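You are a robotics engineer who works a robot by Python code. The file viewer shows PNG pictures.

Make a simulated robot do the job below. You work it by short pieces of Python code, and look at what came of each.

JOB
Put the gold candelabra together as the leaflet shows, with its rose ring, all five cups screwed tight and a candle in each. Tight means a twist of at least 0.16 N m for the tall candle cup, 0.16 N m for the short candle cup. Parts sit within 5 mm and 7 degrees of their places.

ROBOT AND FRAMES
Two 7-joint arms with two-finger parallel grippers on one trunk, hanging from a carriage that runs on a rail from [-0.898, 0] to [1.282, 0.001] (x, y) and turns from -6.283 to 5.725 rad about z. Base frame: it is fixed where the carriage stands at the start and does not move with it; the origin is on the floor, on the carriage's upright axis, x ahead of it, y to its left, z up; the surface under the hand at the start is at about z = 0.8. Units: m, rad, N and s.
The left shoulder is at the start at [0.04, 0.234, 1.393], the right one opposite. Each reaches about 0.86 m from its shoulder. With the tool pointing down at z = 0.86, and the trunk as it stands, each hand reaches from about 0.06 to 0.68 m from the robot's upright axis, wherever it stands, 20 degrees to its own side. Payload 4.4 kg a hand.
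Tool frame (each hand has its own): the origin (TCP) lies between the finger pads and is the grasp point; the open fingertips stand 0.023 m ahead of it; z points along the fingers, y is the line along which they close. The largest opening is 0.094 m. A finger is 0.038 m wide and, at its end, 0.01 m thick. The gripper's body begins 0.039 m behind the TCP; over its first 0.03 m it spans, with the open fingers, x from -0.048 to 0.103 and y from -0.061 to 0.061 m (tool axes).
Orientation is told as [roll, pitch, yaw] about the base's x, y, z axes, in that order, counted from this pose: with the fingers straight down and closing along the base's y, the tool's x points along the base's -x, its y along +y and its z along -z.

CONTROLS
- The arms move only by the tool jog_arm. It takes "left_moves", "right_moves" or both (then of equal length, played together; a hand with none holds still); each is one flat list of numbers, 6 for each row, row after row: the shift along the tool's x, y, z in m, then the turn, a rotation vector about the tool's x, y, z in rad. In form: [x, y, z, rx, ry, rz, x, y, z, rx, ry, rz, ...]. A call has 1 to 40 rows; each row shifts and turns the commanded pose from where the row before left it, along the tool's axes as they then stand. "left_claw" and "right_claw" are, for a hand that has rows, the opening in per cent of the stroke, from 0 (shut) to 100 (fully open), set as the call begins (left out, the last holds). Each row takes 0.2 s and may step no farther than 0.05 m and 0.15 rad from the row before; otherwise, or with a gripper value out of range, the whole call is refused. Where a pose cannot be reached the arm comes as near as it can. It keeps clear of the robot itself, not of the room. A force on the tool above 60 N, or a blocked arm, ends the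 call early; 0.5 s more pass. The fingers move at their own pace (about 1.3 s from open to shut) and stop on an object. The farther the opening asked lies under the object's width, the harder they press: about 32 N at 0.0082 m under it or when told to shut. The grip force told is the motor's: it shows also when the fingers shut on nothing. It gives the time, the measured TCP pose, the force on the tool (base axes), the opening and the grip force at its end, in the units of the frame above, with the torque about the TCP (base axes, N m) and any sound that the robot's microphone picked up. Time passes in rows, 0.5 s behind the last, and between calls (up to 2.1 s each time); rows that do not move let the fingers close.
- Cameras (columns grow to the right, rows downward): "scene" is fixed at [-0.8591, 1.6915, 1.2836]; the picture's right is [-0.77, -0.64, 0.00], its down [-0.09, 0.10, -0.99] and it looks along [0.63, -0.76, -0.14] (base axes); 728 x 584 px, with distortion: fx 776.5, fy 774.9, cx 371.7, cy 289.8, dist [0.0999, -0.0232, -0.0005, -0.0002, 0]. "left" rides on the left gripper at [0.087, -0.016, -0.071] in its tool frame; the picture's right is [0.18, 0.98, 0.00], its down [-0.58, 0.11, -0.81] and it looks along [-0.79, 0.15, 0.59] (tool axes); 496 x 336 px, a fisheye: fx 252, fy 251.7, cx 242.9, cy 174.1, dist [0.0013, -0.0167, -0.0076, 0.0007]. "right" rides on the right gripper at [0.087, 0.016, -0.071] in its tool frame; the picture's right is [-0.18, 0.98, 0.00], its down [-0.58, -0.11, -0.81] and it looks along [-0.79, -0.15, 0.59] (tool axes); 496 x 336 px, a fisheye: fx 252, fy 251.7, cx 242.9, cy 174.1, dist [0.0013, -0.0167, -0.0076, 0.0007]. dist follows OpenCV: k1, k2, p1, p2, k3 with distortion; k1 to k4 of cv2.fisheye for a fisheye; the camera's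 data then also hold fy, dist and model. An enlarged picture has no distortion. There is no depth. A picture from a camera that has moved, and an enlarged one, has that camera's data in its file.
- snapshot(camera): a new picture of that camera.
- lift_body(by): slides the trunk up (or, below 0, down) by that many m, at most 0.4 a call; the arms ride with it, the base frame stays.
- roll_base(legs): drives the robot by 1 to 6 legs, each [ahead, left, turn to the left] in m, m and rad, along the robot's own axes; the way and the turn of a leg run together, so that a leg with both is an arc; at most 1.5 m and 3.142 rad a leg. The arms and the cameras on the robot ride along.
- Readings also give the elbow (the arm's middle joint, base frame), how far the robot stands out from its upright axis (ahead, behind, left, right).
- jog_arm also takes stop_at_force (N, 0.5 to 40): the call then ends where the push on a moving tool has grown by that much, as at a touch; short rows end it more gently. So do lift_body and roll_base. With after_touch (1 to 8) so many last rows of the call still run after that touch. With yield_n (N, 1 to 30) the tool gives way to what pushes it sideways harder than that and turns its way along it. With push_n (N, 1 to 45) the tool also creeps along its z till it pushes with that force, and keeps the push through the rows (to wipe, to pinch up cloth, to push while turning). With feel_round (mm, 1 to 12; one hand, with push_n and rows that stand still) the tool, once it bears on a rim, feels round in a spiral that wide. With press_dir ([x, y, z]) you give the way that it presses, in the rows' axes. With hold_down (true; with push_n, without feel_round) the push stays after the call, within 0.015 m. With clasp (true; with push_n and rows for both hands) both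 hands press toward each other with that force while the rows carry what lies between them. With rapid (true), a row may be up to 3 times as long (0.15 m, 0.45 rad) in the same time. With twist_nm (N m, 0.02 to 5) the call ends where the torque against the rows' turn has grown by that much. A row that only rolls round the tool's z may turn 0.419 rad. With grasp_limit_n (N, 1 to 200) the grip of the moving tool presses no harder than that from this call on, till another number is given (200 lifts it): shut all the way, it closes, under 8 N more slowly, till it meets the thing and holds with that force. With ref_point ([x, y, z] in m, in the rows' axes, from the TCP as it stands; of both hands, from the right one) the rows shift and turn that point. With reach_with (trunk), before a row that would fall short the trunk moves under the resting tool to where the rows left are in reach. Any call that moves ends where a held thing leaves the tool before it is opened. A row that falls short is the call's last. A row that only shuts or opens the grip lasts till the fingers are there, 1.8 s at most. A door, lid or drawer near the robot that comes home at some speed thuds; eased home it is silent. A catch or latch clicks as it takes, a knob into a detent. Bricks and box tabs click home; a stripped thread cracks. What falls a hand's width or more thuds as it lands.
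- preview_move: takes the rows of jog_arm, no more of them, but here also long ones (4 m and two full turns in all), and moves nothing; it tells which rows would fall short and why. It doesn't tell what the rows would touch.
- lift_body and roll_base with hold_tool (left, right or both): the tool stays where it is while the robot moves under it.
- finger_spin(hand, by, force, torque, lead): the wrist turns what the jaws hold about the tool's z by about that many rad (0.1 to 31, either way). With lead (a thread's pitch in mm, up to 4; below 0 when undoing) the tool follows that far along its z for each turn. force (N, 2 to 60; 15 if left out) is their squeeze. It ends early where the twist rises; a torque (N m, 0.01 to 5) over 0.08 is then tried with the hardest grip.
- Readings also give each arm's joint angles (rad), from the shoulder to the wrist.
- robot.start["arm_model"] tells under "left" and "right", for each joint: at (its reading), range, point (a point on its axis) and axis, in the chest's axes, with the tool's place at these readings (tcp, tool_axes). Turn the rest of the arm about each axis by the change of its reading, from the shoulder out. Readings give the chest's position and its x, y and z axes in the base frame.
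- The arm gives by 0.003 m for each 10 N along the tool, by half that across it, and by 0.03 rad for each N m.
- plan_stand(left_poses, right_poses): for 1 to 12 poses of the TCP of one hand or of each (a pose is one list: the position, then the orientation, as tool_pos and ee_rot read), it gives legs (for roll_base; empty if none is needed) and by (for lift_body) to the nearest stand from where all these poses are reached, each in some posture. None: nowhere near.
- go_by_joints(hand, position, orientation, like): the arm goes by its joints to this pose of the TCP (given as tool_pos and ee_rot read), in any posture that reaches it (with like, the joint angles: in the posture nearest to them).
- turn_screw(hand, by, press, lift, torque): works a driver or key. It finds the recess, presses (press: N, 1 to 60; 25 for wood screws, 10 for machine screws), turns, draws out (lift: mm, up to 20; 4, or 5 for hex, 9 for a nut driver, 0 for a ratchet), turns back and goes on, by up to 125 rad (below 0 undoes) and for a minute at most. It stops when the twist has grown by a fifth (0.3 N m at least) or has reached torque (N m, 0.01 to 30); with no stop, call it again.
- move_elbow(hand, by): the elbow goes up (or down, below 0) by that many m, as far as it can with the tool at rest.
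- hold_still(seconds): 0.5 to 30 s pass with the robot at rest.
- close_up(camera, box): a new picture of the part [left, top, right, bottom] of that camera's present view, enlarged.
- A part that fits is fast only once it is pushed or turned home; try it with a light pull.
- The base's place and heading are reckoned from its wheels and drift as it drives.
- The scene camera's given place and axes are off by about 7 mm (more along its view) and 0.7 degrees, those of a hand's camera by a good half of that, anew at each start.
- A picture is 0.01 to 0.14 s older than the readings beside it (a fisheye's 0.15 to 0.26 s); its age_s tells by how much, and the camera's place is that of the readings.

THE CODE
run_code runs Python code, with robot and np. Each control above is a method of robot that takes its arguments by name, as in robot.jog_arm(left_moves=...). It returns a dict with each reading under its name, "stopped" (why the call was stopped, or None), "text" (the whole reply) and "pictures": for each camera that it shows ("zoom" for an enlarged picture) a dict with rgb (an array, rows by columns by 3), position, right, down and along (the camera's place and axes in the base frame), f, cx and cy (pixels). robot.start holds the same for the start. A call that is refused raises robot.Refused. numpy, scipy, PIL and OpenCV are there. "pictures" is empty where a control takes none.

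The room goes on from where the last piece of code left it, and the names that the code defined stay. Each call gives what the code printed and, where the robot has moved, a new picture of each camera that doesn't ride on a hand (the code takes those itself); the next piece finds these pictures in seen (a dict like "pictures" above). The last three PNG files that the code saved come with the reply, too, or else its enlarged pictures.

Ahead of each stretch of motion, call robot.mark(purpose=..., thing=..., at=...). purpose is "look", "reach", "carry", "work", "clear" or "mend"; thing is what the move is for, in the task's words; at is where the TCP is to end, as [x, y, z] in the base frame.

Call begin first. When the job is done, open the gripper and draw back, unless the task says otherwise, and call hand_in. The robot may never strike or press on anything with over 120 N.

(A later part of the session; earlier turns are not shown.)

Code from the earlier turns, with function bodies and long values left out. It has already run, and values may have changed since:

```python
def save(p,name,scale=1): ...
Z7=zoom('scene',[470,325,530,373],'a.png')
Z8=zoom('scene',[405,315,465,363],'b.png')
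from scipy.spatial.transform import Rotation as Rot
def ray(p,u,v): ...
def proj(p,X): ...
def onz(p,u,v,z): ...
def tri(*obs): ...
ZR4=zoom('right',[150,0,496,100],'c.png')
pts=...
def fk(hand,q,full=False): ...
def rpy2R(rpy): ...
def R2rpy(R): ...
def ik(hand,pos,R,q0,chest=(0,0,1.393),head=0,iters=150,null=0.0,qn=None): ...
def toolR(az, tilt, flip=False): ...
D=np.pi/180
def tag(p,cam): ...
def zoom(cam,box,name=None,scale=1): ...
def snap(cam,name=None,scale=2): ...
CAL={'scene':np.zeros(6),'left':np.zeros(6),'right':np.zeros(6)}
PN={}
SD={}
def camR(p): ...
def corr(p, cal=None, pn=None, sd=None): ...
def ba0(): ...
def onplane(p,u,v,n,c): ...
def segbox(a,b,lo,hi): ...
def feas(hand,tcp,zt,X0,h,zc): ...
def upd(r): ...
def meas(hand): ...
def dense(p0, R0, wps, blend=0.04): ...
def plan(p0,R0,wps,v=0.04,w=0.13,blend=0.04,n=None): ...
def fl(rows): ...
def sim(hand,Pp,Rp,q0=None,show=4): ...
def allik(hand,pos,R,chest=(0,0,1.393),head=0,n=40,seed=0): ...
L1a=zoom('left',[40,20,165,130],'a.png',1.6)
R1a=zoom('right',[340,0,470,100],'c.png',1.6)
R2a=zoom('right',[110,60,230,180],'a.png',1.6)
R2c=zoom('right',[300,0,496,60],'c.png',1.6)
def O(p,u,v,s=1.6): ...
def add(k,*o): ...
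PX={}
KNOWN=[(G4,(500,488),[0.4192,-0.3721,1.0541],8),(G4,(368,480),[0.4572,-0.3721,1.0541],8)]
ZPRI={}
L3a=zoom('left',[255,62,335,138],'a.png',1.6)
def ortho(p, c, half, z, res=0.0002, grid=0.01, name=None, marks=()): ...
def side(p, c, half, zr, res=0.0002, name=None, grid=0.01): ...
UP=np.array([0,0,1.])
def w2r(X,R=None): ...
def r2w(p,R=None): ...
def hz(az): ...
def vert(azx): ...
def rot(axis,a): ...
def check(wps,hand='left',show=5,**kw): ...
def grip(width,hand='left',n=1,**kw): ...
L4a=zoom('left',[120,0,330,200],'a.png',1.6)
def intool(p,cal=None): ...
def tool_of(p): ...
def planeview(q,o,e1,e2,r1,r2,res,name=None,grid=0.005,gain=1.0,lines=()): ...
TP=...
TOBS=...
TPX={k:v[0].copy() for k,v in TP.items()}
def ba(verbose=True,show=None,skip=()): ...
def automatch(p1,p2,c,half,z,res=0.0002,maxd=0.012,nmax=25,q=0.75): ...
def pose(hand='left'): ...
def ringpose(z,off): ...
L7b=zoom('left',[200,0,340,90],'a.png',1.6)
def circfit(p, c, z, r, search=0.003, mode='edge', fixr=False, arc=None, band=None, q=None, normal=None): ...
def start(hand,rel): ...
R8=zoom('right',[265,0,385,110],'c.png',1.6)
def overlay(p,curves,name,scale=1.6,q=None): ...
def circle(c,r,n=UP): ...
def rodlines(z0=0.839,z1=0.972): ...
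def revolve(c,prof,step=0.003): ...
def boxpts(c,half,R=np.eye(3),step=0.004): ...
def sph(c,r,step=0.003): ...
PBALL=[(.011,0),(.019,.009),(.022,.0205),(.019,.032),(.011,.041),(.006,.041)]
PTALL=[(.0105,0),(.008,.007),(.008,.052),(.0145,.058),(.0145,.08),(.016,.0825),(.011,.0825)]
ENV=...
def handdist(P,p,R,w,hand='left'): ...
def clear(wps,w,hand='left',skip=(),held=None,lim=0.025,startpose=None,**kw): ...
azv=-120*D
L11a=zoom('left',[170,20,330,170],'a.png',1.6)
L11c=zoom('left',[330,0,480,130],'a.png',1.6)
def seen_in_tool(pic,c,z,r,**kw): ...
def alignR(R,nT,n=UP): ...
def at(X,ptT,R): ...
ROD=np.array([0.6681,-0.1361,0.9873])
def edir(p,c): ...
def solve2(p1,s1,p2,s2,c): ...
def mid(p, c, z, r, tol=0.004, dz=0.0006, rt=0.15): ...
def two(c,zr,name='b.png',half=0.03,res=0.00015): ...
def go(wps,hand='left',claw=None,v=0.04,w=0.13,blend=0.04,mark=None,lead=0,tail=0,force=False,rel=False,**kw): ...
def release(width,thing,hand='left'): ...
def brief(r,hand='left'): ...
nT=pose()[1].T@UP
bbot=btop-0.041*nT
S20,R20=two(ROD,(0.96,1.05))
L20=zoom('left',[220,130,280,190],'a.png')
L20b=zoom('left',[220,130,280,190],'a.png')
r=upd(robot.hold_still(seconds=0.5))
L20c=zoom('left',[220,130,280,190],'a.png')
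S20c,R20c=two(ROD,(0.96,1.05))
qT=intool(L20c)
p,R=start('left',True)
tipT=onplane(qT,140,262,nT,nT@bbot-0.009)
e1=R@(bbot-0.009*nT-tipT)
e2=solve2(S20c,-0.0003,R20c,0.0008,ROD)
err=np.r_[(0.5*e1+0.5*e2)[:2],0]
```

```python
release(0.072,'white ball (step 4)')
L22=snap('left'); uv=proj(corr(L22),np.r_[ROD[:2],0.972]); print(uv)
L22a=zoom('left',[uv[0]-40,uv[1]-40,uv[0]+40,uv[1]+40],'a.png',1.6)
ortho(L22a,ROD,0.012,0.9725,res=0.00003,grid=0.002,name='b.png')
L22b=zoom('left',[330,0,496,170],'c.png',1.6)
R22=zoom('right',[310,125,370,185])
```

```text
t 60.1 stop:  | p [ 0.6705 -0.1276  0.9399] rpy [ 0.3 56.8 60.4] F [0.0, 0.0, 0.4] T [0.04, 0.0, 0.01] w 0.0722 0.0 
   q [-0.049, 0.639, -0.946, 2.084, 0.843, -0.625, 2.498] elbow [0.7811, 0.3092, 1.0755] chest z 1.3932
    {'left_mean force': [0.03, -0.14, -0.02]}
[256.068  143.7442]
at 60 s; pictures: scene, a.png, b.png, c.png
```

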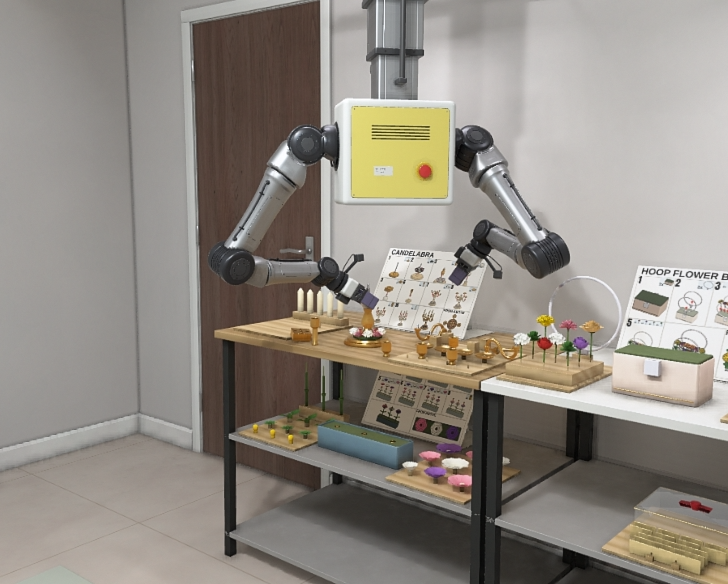

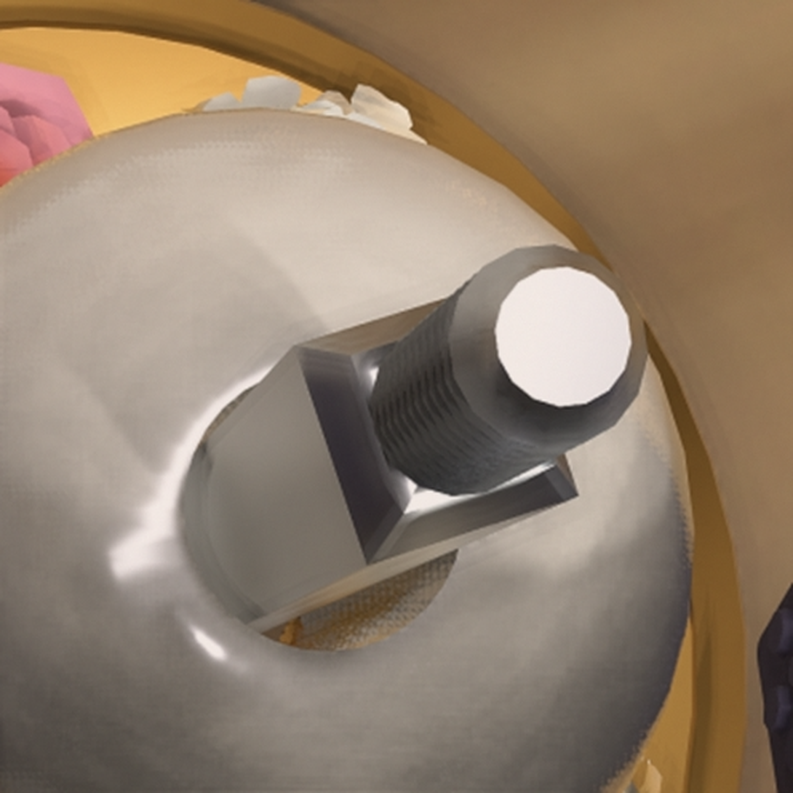

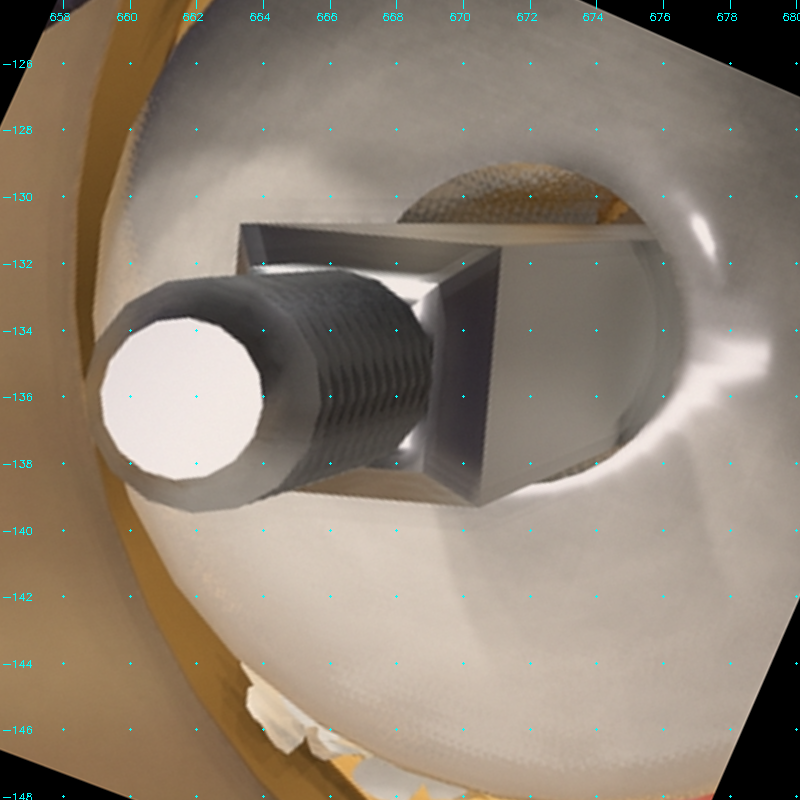

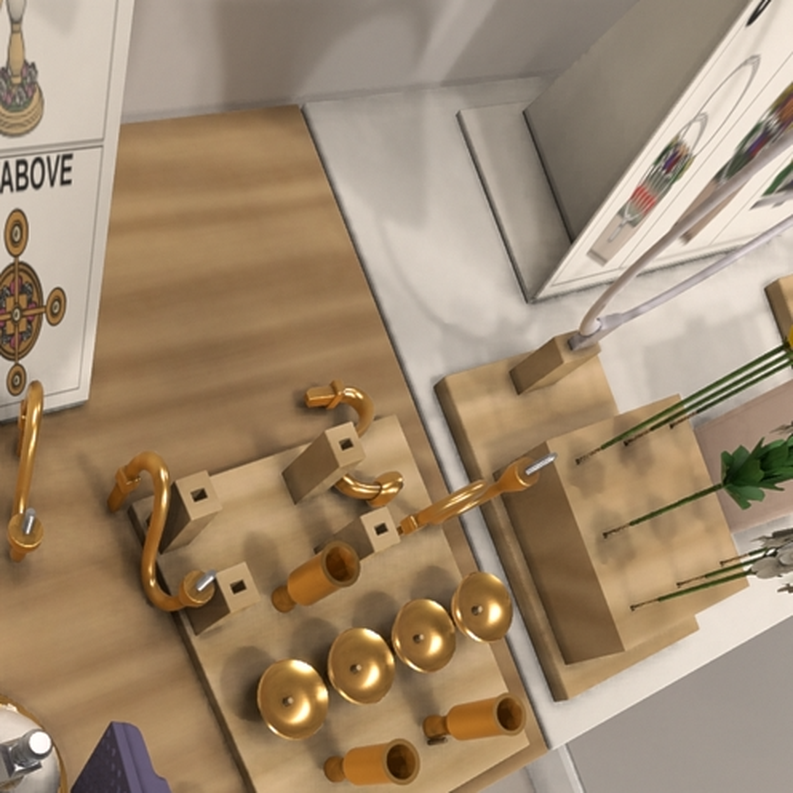

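```python
YAW=-5.05*D
STALE={P_['pose'] for P_ in (L4a,L7b,L11a)}; HALF={P_['pose'] for P_ in (R2a,L1a,R1a,L3a)}
import inspect
PSIG=lambda k: ([.002]*3+[.004]*3) if k in STALE else (([.0012]*3+[.002]*3) if k in HALF else [.0008]*3+[.001]*3)
def ba(verbose=True,show=None,skip=()):
    names=[k for k in pts if k not in skip and (len({o[0]['pose'] for o in pts[k]})>1 or k in ZPRI)]
    obs=[(i,o) for i,k in enumerate(names) for o in pts[k]]
    poses=sorted({o[0]['pose'] for _,o in obs if o[0]['cam']!='scene'},key=str); stands=sorted({o[0]['stand'] for _,o in obs if o[0]['stand']>0})
    pics={}
    for j,(i,o) in enumerate(obs): e=pics.setdefault(id(o[0]),[o[0],[],[],[]]); e[1].append(i); e[2].append(o[1:3]); e[3].append(j)
    X0=np.array([PX[k] if k in PX else (onz(corr(pts[k][0][0]),*pts[k][0][1:3],ZPRI[k][0]) if k in ZPRI else tri(*[(corr(o[0]),o[1],o[2]) for o in pts[k]])[0]) for k in names])
    tn=list(TP); a=18; b=a+6*len(poses); t0=b+3*len(stands); c=t0+3*len(tn); ci={'scene':0,'left':6,'right':12}; pi={k:a+6*i for i,k in enumerate(poses)}; si={k:b+3*i for i,k in enumerate(stands)}
    x0=np.r_[CAL['scene'],CAL['left'],CAL['right'],np.ravel([PN.get(k,np.zeros(6)) for k in poses]),np.ravel([SD.get(k,np.zeros(3)) for k in stands]),np.ravel([TPX[k] for k in tn]),X0.ravel()]
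    sig=np.r_[[.004,.004,.008,.007,.007,.007],([.003]*3+[.005]*3)*2,np.ravel([PSIG(k) for k in poses]),[.006,.003,.015]*len(stands),np.ravel([TP[k][1] for k in tn])]
    mu=np.r_[np.zeros(t0),np.ravel([TP[k][0] for k in tn])]
    zi=[(names.index(k),)+tuple(v) for k,v in ZPRI.items() if k in names]
    def rpic(x,e):
        p,ii,uv,jj=e; X=x[c:].reshape(-1,3)
        q=corr(p,x[ci[p['cam']]:][:6],x[pi[p['pose']]:][:6] if p['pose'] in pi else np.zeros(6),x[si[p['stand']]:][:3] if p['stand'] in si else np.zeros(3))
        return (np.atleast_2d(proj(q,X[ii]))-np.array(uv))/(1.5 if p['cam']=='scene' else max(0.8,p['f']/900))
    def rrest(x):
        X=x[c:].reshape(-1,3)
        k=[(proj(corr(p,x[:6]),np.array(Xk))-uv)/s for p,uv,Xk,s in KNOWN]
        for (p,u,v),nm,sg,w in TOBS:
            f=x[t0+3*tn.index(nm):][:3]; k.append((proj(intool(p,x[ci[p['cam']]:][:6]),np.array([f[0],sg*(w/2+f[1]),f[2]]))-[u,v])/1.2)
        return np.r_[np.ravel(k),[(X[i,2]-z0)/s for i,z0,s in zi]]
    x=x0.copy(); no=2*len(obs); h=1e-6
    for it in range(10):
        rr=rrest(x); r=np.r_[np.zeros(no),rr,(x[:c]-mu)/sig]; J=np.zeros((len(r),len(x))); J[no+len(rr):,:c]=np.diag(1/sig)
        for e in pics.values():
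            p,ii,uv,jj=e; r0=rpic(x,e); rows=(2*np.array(jj)[:,None]+[0,1]); r[rows]=r0
            cols=list(range(ci[p['cam']],ci[p['cam']]+6))+(list(range(pi[p['pose']],pi[p['pose']]+6)) if p['pose'] in pi else [])+(list(range(si[p['stand']],si[p['stand']]+3)) if p['stand'] in si else [])
            for j in cols:
                d=x.copy(); d[j]+=h; J[rows,j]=(rpic(d,e)-r0)/h
            for k in range(3):
                d=x.copy(); d[c+k::3]+=h; J[rows,(c+3*np.array(ii)+k)[:,None]]=(rpic(d,e)-r0)/h
        for j in list(range(18))+list(range(t0,c))+[c+3*i+2 for i,_,_ in zi]:
            d=x.copy(); d[j]+=h; J[no:no+len(rr),j]=(rrest(d)-rr)/h
        w=np.ones(len(r)); w[:no]=1/np.sqrt(1+(r[:no]/(2.5 if it else 30))**2)
        Jw=J*w[:,None]; H=Jw.T@Jw; dx=-np.linalg.solve(H,Jw.T@(r*w)); x+=dx
        if it and np.abs(dx).max()<2e-5: break
    sd=np.sqrt(np.diag(np.linalg.inv(H)))
    for k,i in ci.items(): CAL[k]=x[i:i+6].copy()
    for k,i in pi.items(): PN[k]=x[i:i+6].copy()
    for k,i in si.items(): SD[k]=x[i:i+3].copy()
    for i,k in enumerate(tn): TPX[k]=x[t0+3*i:][:3].copy()
    for k,Xk in zip(names,x[c:].reshape(-1,3)): PX[k]=Xk.copy()
    e_=np.linalg.norm(r[:no].reshape(-1,2),axis=1); bad=[(names[i],o[0]['cam'],round(o[1]),float(round(e,1))) for (i,o),e in zip(obs,e_) if e>3.5][:20]
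    if verbose:
        for k,i in ci.items(): print(k,np.round(x[i:i+6]*1000,1),'+-',np.round(sd[i:i+6]*1000,1))
        print('stands',{k:np.round(SD[k]*1000,1) for k in stands},'pose noise rms',np.round(np.sqrt((x[a:b].reshape(-1,6)**2).mean(0))*1000,2))
    print('rms',np.sqrt((e_**2).mean()).round(2),'bad',bad)
    for j,k in enumerate(names):
        if (show is None and verbose and not k.startswith('_')) or (show and k in show): print(k,PX[k],np.round(sd[c+3*j:c+3*j+3]*1000,1))
add('rod',O(L22a,563,336))
add('studA',O(L22b,31,514),O(L11c,238,364),O(R8,26,293)); add('studB',O(L22b,211,577),O(L11c,414,449))
add('blk1',O(L22b,238,587)); add('blk2',O(L22b,199,494),O(L11c,386,369))
add('blk3',O(L22b,381,529),O(ZR4,221*1.6,0) if False else (Z7,42,205)); add('blk4',O(L22b,345,444),O(L11c,527,328),(Z7,184,165))
add('studC',O(L22b,554,456),O(L11c,748,344))
add('cup1',O(L22b,402,762),O(L11c,600,667)); add('cup2',O(L22b,342,565)); add('cup0',O(L11c,459,756)); add('cup3',O(L22b,511,716),O(L11c,702,625),(Z8,569,412),O(R2c,603,386))
add('dish1',O(L22b,288,703),O(L11c,462,609),O(R2c,146,462)); add('dish2',O(L22b,356,669),O(L11c,528,580)); add('dish3',O(L22b,419,639),O(L11c,588,552),O(R2c,707,87)); add('dish4',O(L22b,477,610),O(L11c,643,526),(Z7,179,372))
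ba(show=['rod','boss','hubc','s1','s2','s3','s4','tall','studA','studB','studC','blk1','blk2','blk3','blk4','cup0','cup1','cup2','cup3','dish1','dish2','dish3','dish4'])
ex=PX['s3']-PX['s1']; ey=PX['s2']-PX['s4']; nh=np.cross(ex,ey); nh/=np.linalg.norm(nh); print(nh,np.linalg.norm(ex),np.linalg.norm(ey),np.arctan2(ex[1],ex[0])/D,np.arctan2(ey[1],ey[0])/D)
```

```text
scene [ 1.1 -1.3 -4.6  3.3  0.8 -8.2] +- [2.9 2.8 4.  1.1 1.3 1.7]
left [-1.  -5.2 -0.7 -1.   5.7 -5. ] +- [0.2 0.4 0.5 1.8 1.3 1.1]
right [ 6.4  3.3  3.  -0.6  2.6  7.2] +- [0.5 0.4 0.7 1.9 1.9 1.5]
stands {1: array([-1.2, -0.3, -0. ]), 2: array([ 0.7,  0.2, -1.7])} pose noise rms [0.47 0.52 0.51 1.18 1.49 0.61]
rms 0.7 bad []
studA [ 0.5707 -0.268   0.8533] [0.9 0.8 0.6]
studB [ 0.4745 -0.2005  0.8533] [0.8 0.8 0.7]
blk1 [ 0.4476 -0.1904  0.8424] [0.8 0.7 0.7]
blk2 [ 0.4494 -0.256   0.8425] [0.8 0.8 0.7]
cup0 [ 0.5041 -0.0265  0.8412] [0.9 0.8 0.7]
cup1 [ 0.3885 -0.0393  0.8506] [0.8 0.8 0.7]
cup2 [ 0.3745 -0.1791  0.8504] [0.8 0.9 0.7]
dish2 [ 0.3612 -0.1082  0.8275] [0.8 0.8 0.7]
rod [ 0.6668 -0.1362  0.9876] [0.9 0.8 0.6]
tall [ 0.7724 -0.0092  0.8818] [1.1 1.  0.8]
hubc [ 0.8518 -0.0294  0.8294] [1.2 1.  0.9]
s1 [ 0.8407 -0.0448  0.8283] [1.2 1.  0.9]
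s2 [ 0.8371 -0.0179  0.8274] [1.2 1.  0.9]
s3 [ 0.8631 -0.0141  0.8312] [1.2 1.  0.9]
s4 [ 0.867  -0.0405  0.8318] [1.2 1.  0.9]
boss [ 0.667  -0.136   0.8394] [1.  0.9 0.7]
blk3 [ 0.3173 -0.1932  0.8421] [1.  1.1 0.8]
blk4 [ 0.3181 -0.2588  0.8421] [0.9 1.  0.8]
studC [ 0.1788 -0.1934  0.863 ] [5.3 1.3 1.7]
cup3 [ 0.2832 -0.0335  0.8506] [0.9 1.  0.7]
dish1 [ 0.4267 -0.1062  0.8266] [0.9 0.9 0.8]
dish3 [ 0.2947 -0.1088  0.8272] [0.9 1.  0.8]
dish4 [ 0.2289 -0.1114  0.8275] [0.9 1.1 0.8]
[-0.1398  0.008   0.9902] 0.03811026750762576 0.03773787696311162 53.809974266563984 142.98724658450473
at 60 s; pictures: none, as the robot has not moved
```

```python
ROD=PX['rod'].copy(); TZ=0.799
def frameZX(z,x):
    z=np.array(z,float); z/=np.linalg.norm(z); x=np.array(x,float)-z*(z@x); x/=np.linalg.norm(x); return np.stack([x,np.cross(z,x),z],1)
xh=-(ex/np.linalg.norm(ex)+np.cross(ey,nh)/np.linalg.norm(ey))/2
Rh=frameZX(-nh,xh); Ph=PX['hubc']+0.005*nh
ENV['hub']=boxpts(PX['hubc']-nh*0.013,(.028,.028,.013),Rh); ENV['ball']=revolve(np.r_[ROD[:2],0.909],PBALL); ENV['tall']=revolve(np.r_[PX['tall'][:2],TZ],PTALL)
p,R=pose()
for nm,Rg_ in (('233',Rh),('143',Rh@rot([0,0,1],90*D)),('53',Rh@rot([0,0,1],180*D))):
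    print(nm,np.arctan2(Rg_[1,0],Rg_[0,0])/D); clear([(Ph,Rg_)],0.072,startpose=(Ph+0.09*nh,Rg_))
W=[(p-0.04*hz(azv)+[0,0,0.012],R),(p-0.08*hz(azv)+[0,0,0.03],None),(Ph+0.11*nh,Rh),(Ph+0.06*nh,Rh)]
clear(W,0.072,blend=0.03); check(W+[(Ph,Rh)])
```

```text
233 -126.34047685604469
clear(mm) of 15: {'tall': (3.2, 'rail', 13), 'table': (5.7, '', 14), 'hub': (8.0, 'f-', 13)}
143 143.13888272874763
clear(mm) of 15: {'tall': (6.5, 'cam', 14), 'table': (6.8, '', 14), 'hub': (8.0, 'f+', 13)}
53 53.65952314395533
clear(mm) of 15: {'tall': (3.2, 'rail', 13), 'table': (5.7, '', 14), 'hub': (8.0, 'f+', 13)}
clear(mm) of 36: {'tall': (6.5, 'f+', 35), 'ball': (13.5, 'f-', 0), 'vase': (19.6, 'f-', 0), 'rod': (22.9, 'rail', 0)}
0 [ 0.6706 -0.1285  0.9403] [-0.04  0.64 -0.95  2.08  0.85 -0.62  2.49] 0.0 elbow [0.78  0.31  1.077]
5 [ 0.7285 -0.0549  0.9663] [-0.06  0.82 -0.85  2.31  0.65 -1.01  2.7 ] 0.0 elbow [0.815 0.352 1.12 ]
10 [ 0.8265 -0.0309  0.9421] [ 0.18  0.77 -0.95  2.19  0.46 -1.6   2.7 ] 0.0 elbow [0.855 0.299 1.115]
14 [ 0.8511 -0.0293  0.8344] [ 0.16  0.69 -1.01  1.84  0.37 -1.35  2.61] 0.0 elbow [0.838 0.283 1.095]
14 every row is in reach
at 60 s; pictures: scene
```

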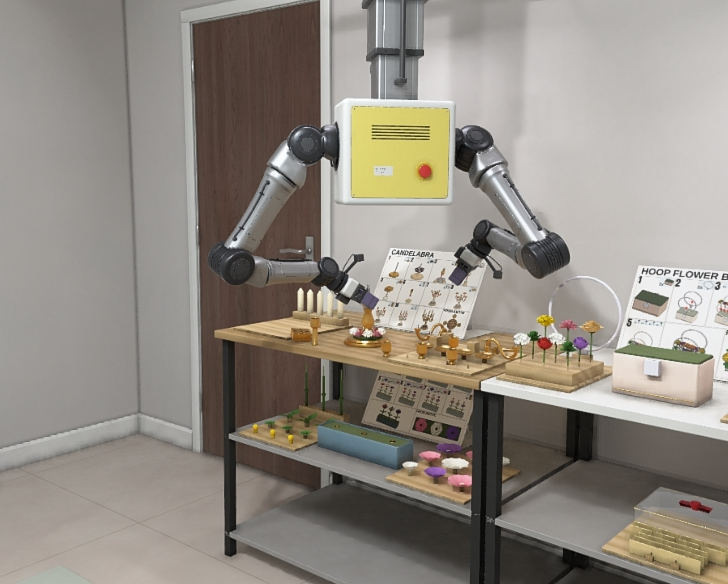

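```python
Ph=PX['hubc']+0.007*nh-0.008*Rh[:,0]
clear([(Ph,Rh)],0.068,startpose=(Ph+0.09*UP,Rh))
W=[(p-0.04*hz(azv)+[0,0,0.012],R),(p-0.08*hz(azv)+[0,0,0.03],None),(Ph+0.115*UP,Rh),(Ph+0.05*UP,Rh)]
clear(W,0.070,blend=0.04)
go(W,v=0.035,blend=0.04,tail=2,claw=0.068,mark=('reach','gold hub block (step 5)'))
L23=snap('left','l.png'); L23a=zoom('left',[160,0,340,170],'a.png',1.6)
planeview(corr(L23a),PX['hubc'],Rh[:,0],Rh[:,1],(-.04,.04),(-.04,.04),0.0001,'b.png')
```

```text
clear(mm) of 15: {'hub': (4.2, 'f+', 11), 'tall': (6.3, 'rail', 14), 'table': (8.6, '', 14)}
clear(mm) of 40: {'ball': (12.5, 'f-', 0), 'tall': (16.5, 'f+', 39), 'vase': (18.6, 'f-', 0), 'rod': (22.9, 'rail', 0)}
t 63.5 stop:  | p [ 0.8555 -0.0216  0.8871] rpy [-6.5 -4.4 53.8] F [0.0, -0.1, 0.2] T [0.0, -0.03, 0.01] w 0.0681 0.0 
   q [0.175, 0.768, -0.972, 2.012, 0.422, -1.463, 2.641] elbow [0.8535, 0.2989, 1.1137] chest z 1.3937
    {'left_mean force': [0.13, -0.21, -0.29]}
   off aim mm [-0.   1.3  0.1] mrad [2.5 2.4 2.9]
at 64 s; pictures: scene, l.png, a.png, b.png
```

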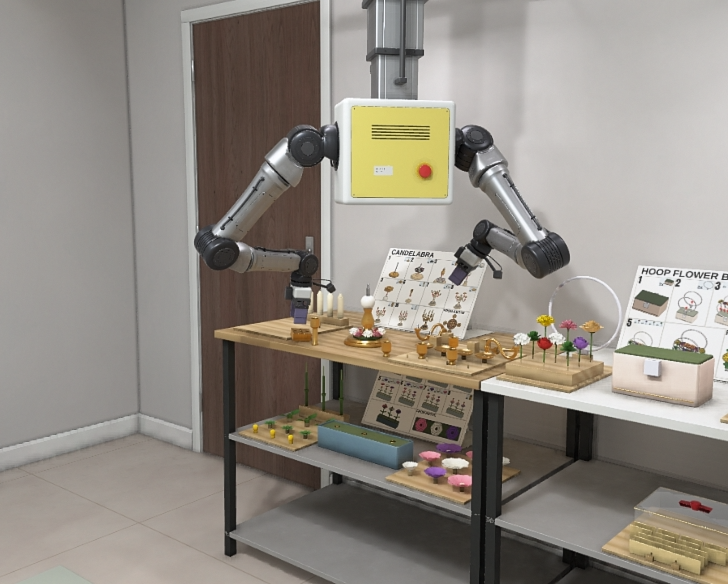

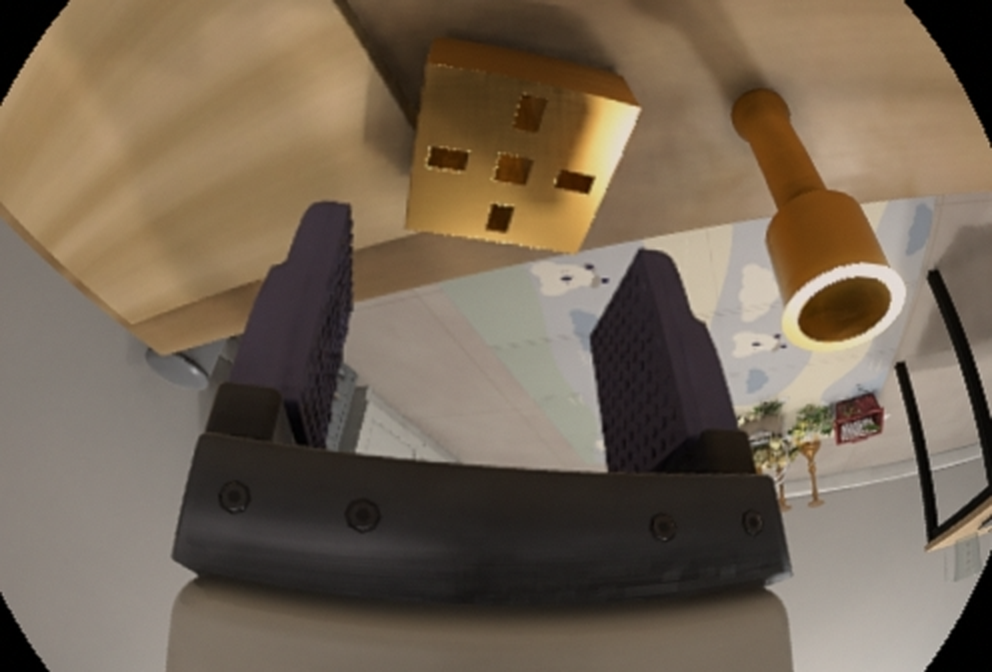

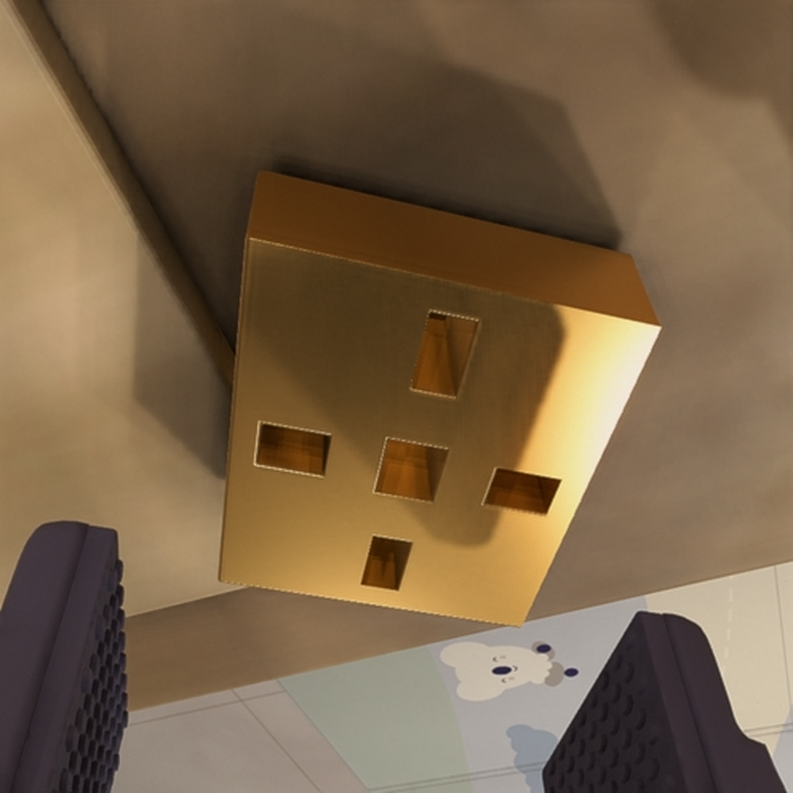

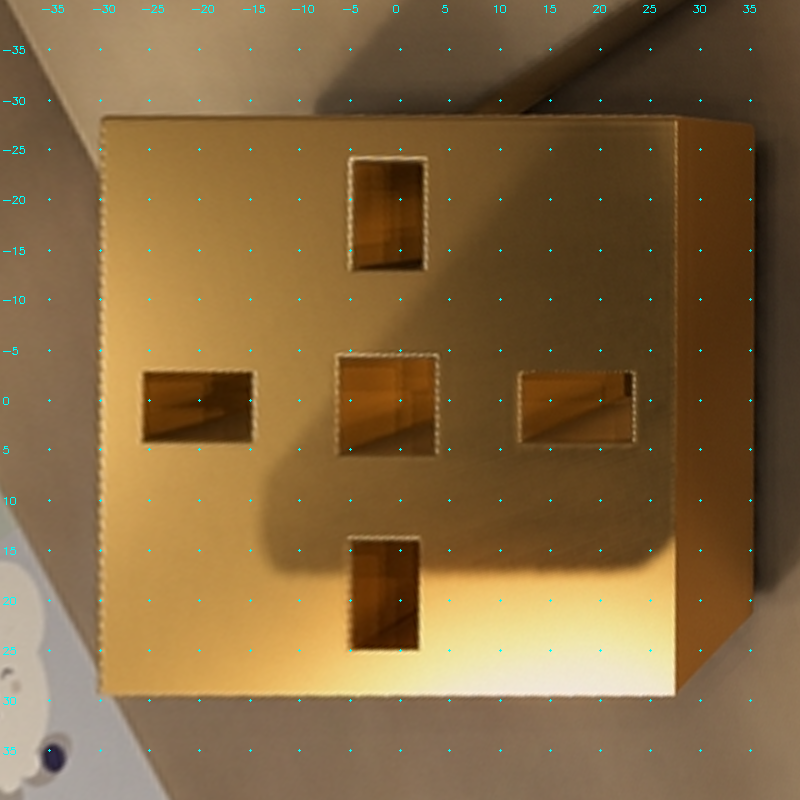

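```python
L23b=zoom('left',[375,110,470,195]); cc,rr,o=circfit(L23b,PX['tall'],PX['tall'][2],0.016,band=0.0005); print('tall',cc,rr); add('tall',o)
Hc=PX['hubc']-0.0012*Rh[:,0]+0.0006*Rh[:,1]; Ph=Hc+0.007*nh-0.008*Rh[:,0]
go([(Ph+0.018*nh+0.001*hz(0),Rh),(Ph,Rh)],v=0.008,blend=0.01,rel=True,mark=('reach','gold hub block (step 5)'),stop_at_force=5,tail=1)
L24a=zoom('left',[130,40,380,250],'a.png',1.6)
planeview(intool(L24a),(0.008,0,0.007),(1,0,0),(0,1,0),(-.04,.04),(-.04,.04),0.0001,'b.png')
```

```text
tall [ 0.7732 -0.0079  0.8818] 0.016096
t 66.1 stop:  | p [ 0.8543 -0.0218  0.8368] rpy [-6.6 -4.4 53.9] F [0.8, -0.3, -0.3] T [0.01, -0.06, -0.03] w 0.0681 0.1 
   q [0.147, 0.714, -0.986, 1.859, 0.372, -1.346, 2.606] elbow [0.8392, 0.2898, 1.1016] chest z 1.3937
   off aim mm [-1.4 -0.2 -0.2] mrad [1.3 1.4 3.7]
at 66 s; pictures: scene, a.png, b.png
```

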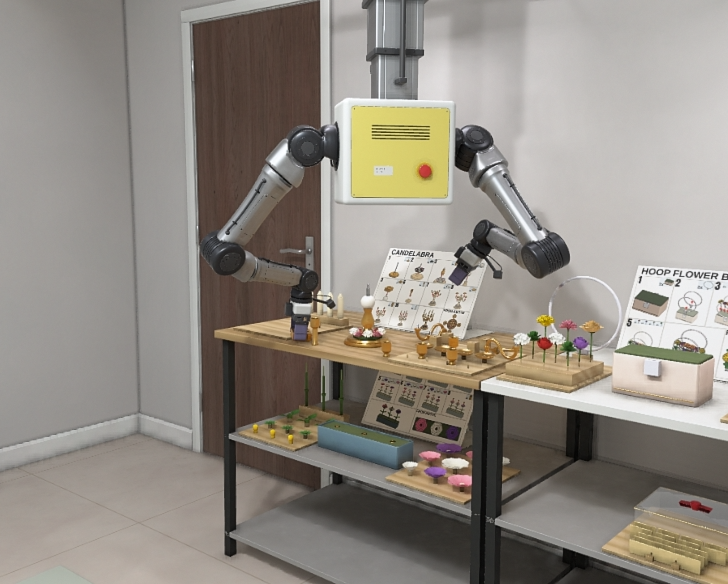

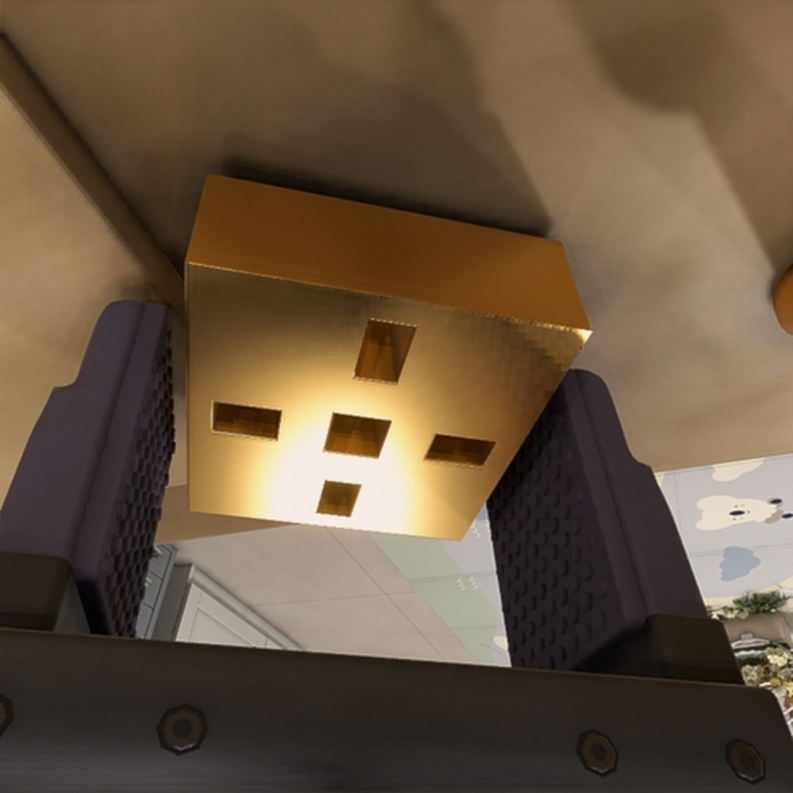

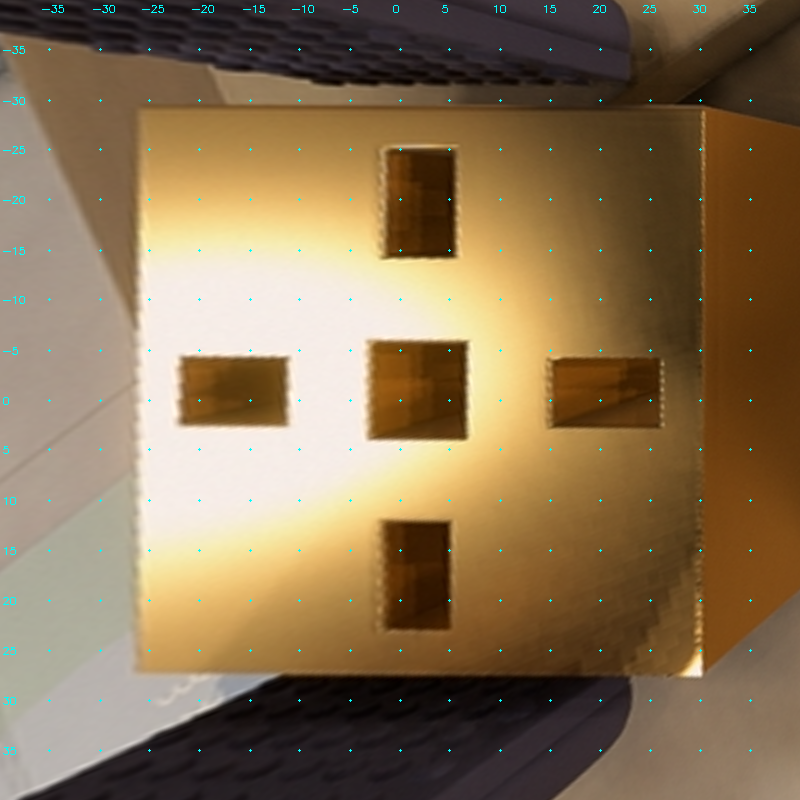

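```python
grip(0,grasp_limit_n=25,n=2)
L25a=zoom('left',[130,40,380,250],'a.png',1.6); L25b=zoom('left',[170,95,335,215])
planeview(intool(L25b),(0.008,0,0.0088),(1,0,0),(0,1,0),(-.04,.04),(-.04,.04),0.0001,'b.png')
```

```text
t 67.3 stop:  | p [ 0.8542 -0.0216  0.8368] rpy [-6.6 -4.4 53.9] F [-0.2, 0.4, -0.5] T [0.01, 0.02, 0.01] w 0.0576 25.7 
   q [0.147, 0.714, -0.986, 1.857, 0.372, -1.346, 2.606] elbow [0.8392, 0.2898, 1.1016] chest z 1.3937
    {'left_mean force': [0.23, -0.02, 0.1]}
at 67 s; pictures: scene, a.png, b.png
```

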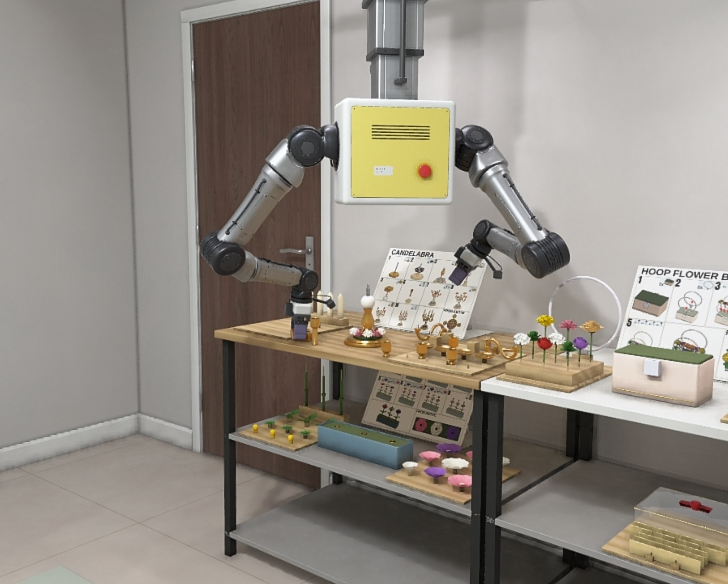

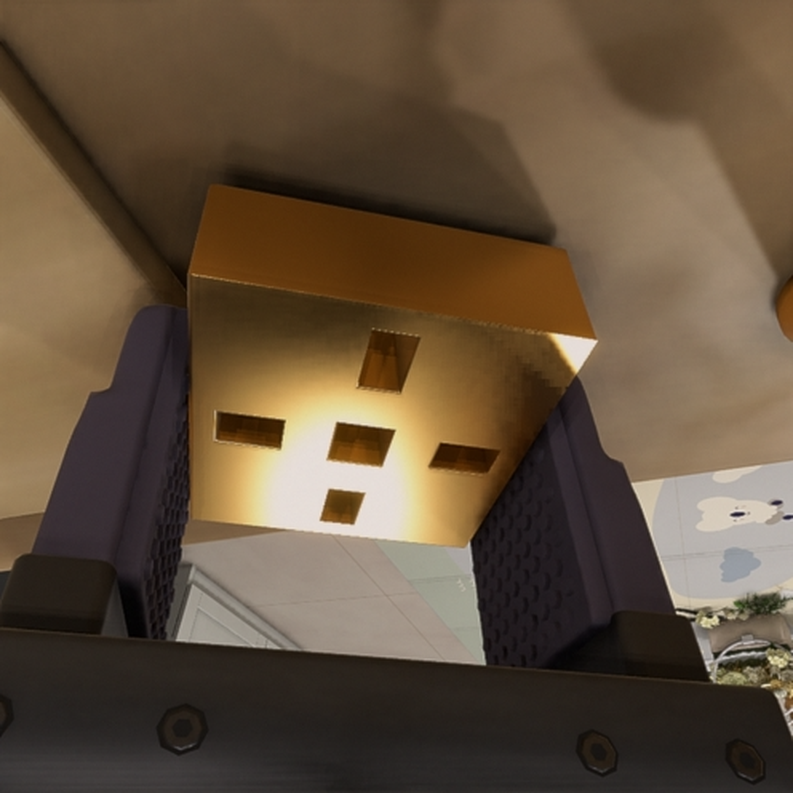

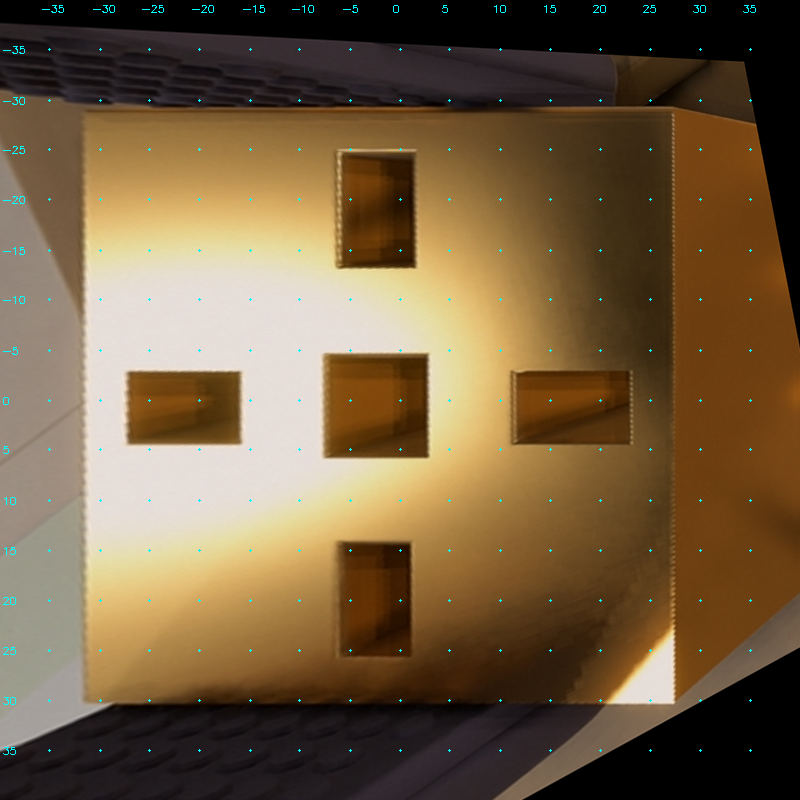

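```python
hbot=np.array([0.0076,0.0002,0.033]); ENV.pop('hub'); heldh=boxpts(hbot-[0,0,0.013],(.029,.029,.013))
p,R=pose(); Rhp=vert(YAW+np.pi)
W=[(p+[0.002,0,0.085],R),(at([0.76,-0.10,1.0],hbot,Rhp),None),(at(ROD+[0,0,0.007],hbot,Rhp),Rhp)]
clear(W,0.058,held=heldh,blend=0.05)
go(W,v=0.03,blend=0.05,tail=2,mark=('carry','gold hub block (step 5)'))
S26,R26=two(ROD,(0.94,1.04),half=0.05,res=0.0002)
L26a=zoom('left',[130,0,380,250],'a.png',1.6)
p,R=pose(); print(p+R@hbot)
```

```text
clear(mm) of 46: {'tall': (5.0, 'rail', 0), 'held/rod': (7.4, '', 45), 'table': (9.0, '', 0)}
t 70.6 stop:  | p [ 0.6732 -0.1375  1.0278] rpy [ 0.1 -0.4 -5. ] F [0.1, 0.7, -2.0] T [-0.02, -0.03, 0.03] w 0.0576 25.3 
   q [0.777, 0.379, -1.557, 2.26, 0.805, -1.803, 2.389] elbow [0.9124, 0.0784, 1.1339] chest z 1.3938
    {'left_mean force': [-0.56, 0.05, -2.36]}
   off aim mm [-1.1 -0.5  0.2] mrad [ 0.8 -6.8  1.4]
[ 0.6659 -0.1367  0.9948]
at 71 s; pictures: scene, b.png, a.png
```

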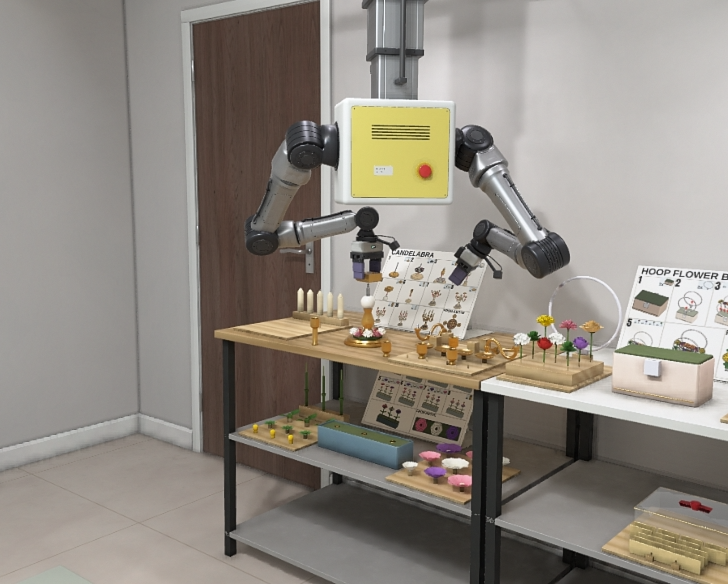

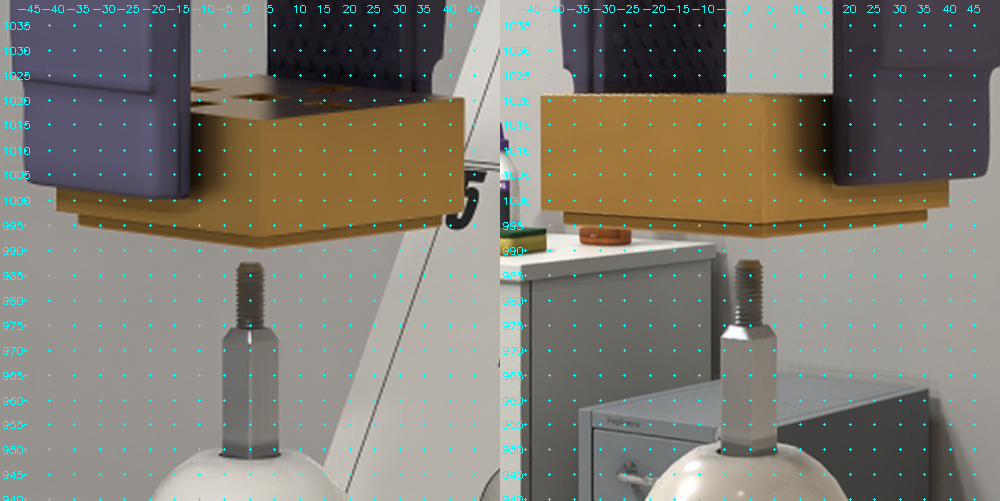

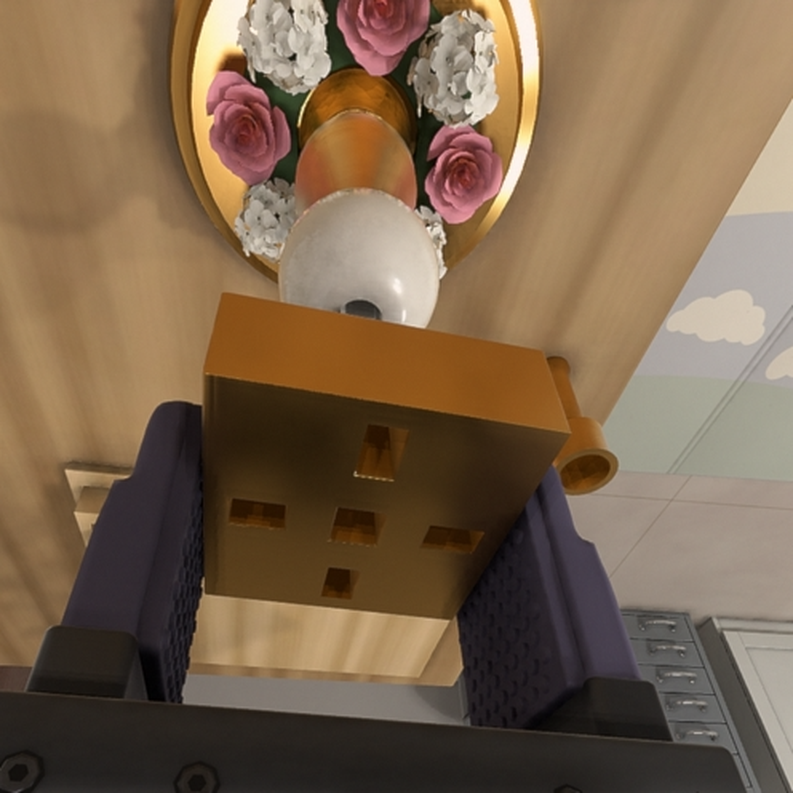

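```python
err=solve2(S26,0.0020,R26,-0.0007,ROD); print(err)
p,R=start('left',True); pm,Rm=pose(); b1=pm+Rm@hbot-err
Rc=Rot.from_rotvec(0.6*Rot.from_matrix(Rhp@Rm.T).as_rotvec()).as_matrix(); Rt_=Rc@R; ptT=Rt_.T@(Rc@Rm@hbot)
go([(at(b1+[0,0,-0.005],ptT,Rt_),Rt_),(at(b1+[0,0,-0.0465],ptT,Rt_),Rt_)],v=0.004,blend=0.003,rel=True,mark=('carry','gold hub block (step 5)'),stop_at_force=7)
S27,R27=two(ROD,(0.92,1.02),half=0.05,res=0.0002)
L27a=zoom('left',[130,40,380,250],'a.png',1.6)
```

```text
[-0.0021 -0.0006  0.    ]
t 73.7 stop:  | p [ 0.6763 -0.1372  0.9821] rpy [-0.   0.3 -5. ] F [-0.6, -0.5, 1.1] T [-0.03, 0.0, 0.03] w 0.0576 25.8 
   q [0.721, 0.403, -1.595, 2.166, 0.724, -1.696, 2.32] elbow [0.9063, 0.0964, 1.1251] chest z 1.3938
   off aim mm [ 0.9 -0.3  0.8] mrad [0.2 3.9 2. ]
at 74 s; pictures: scene, b.png, a.png
```

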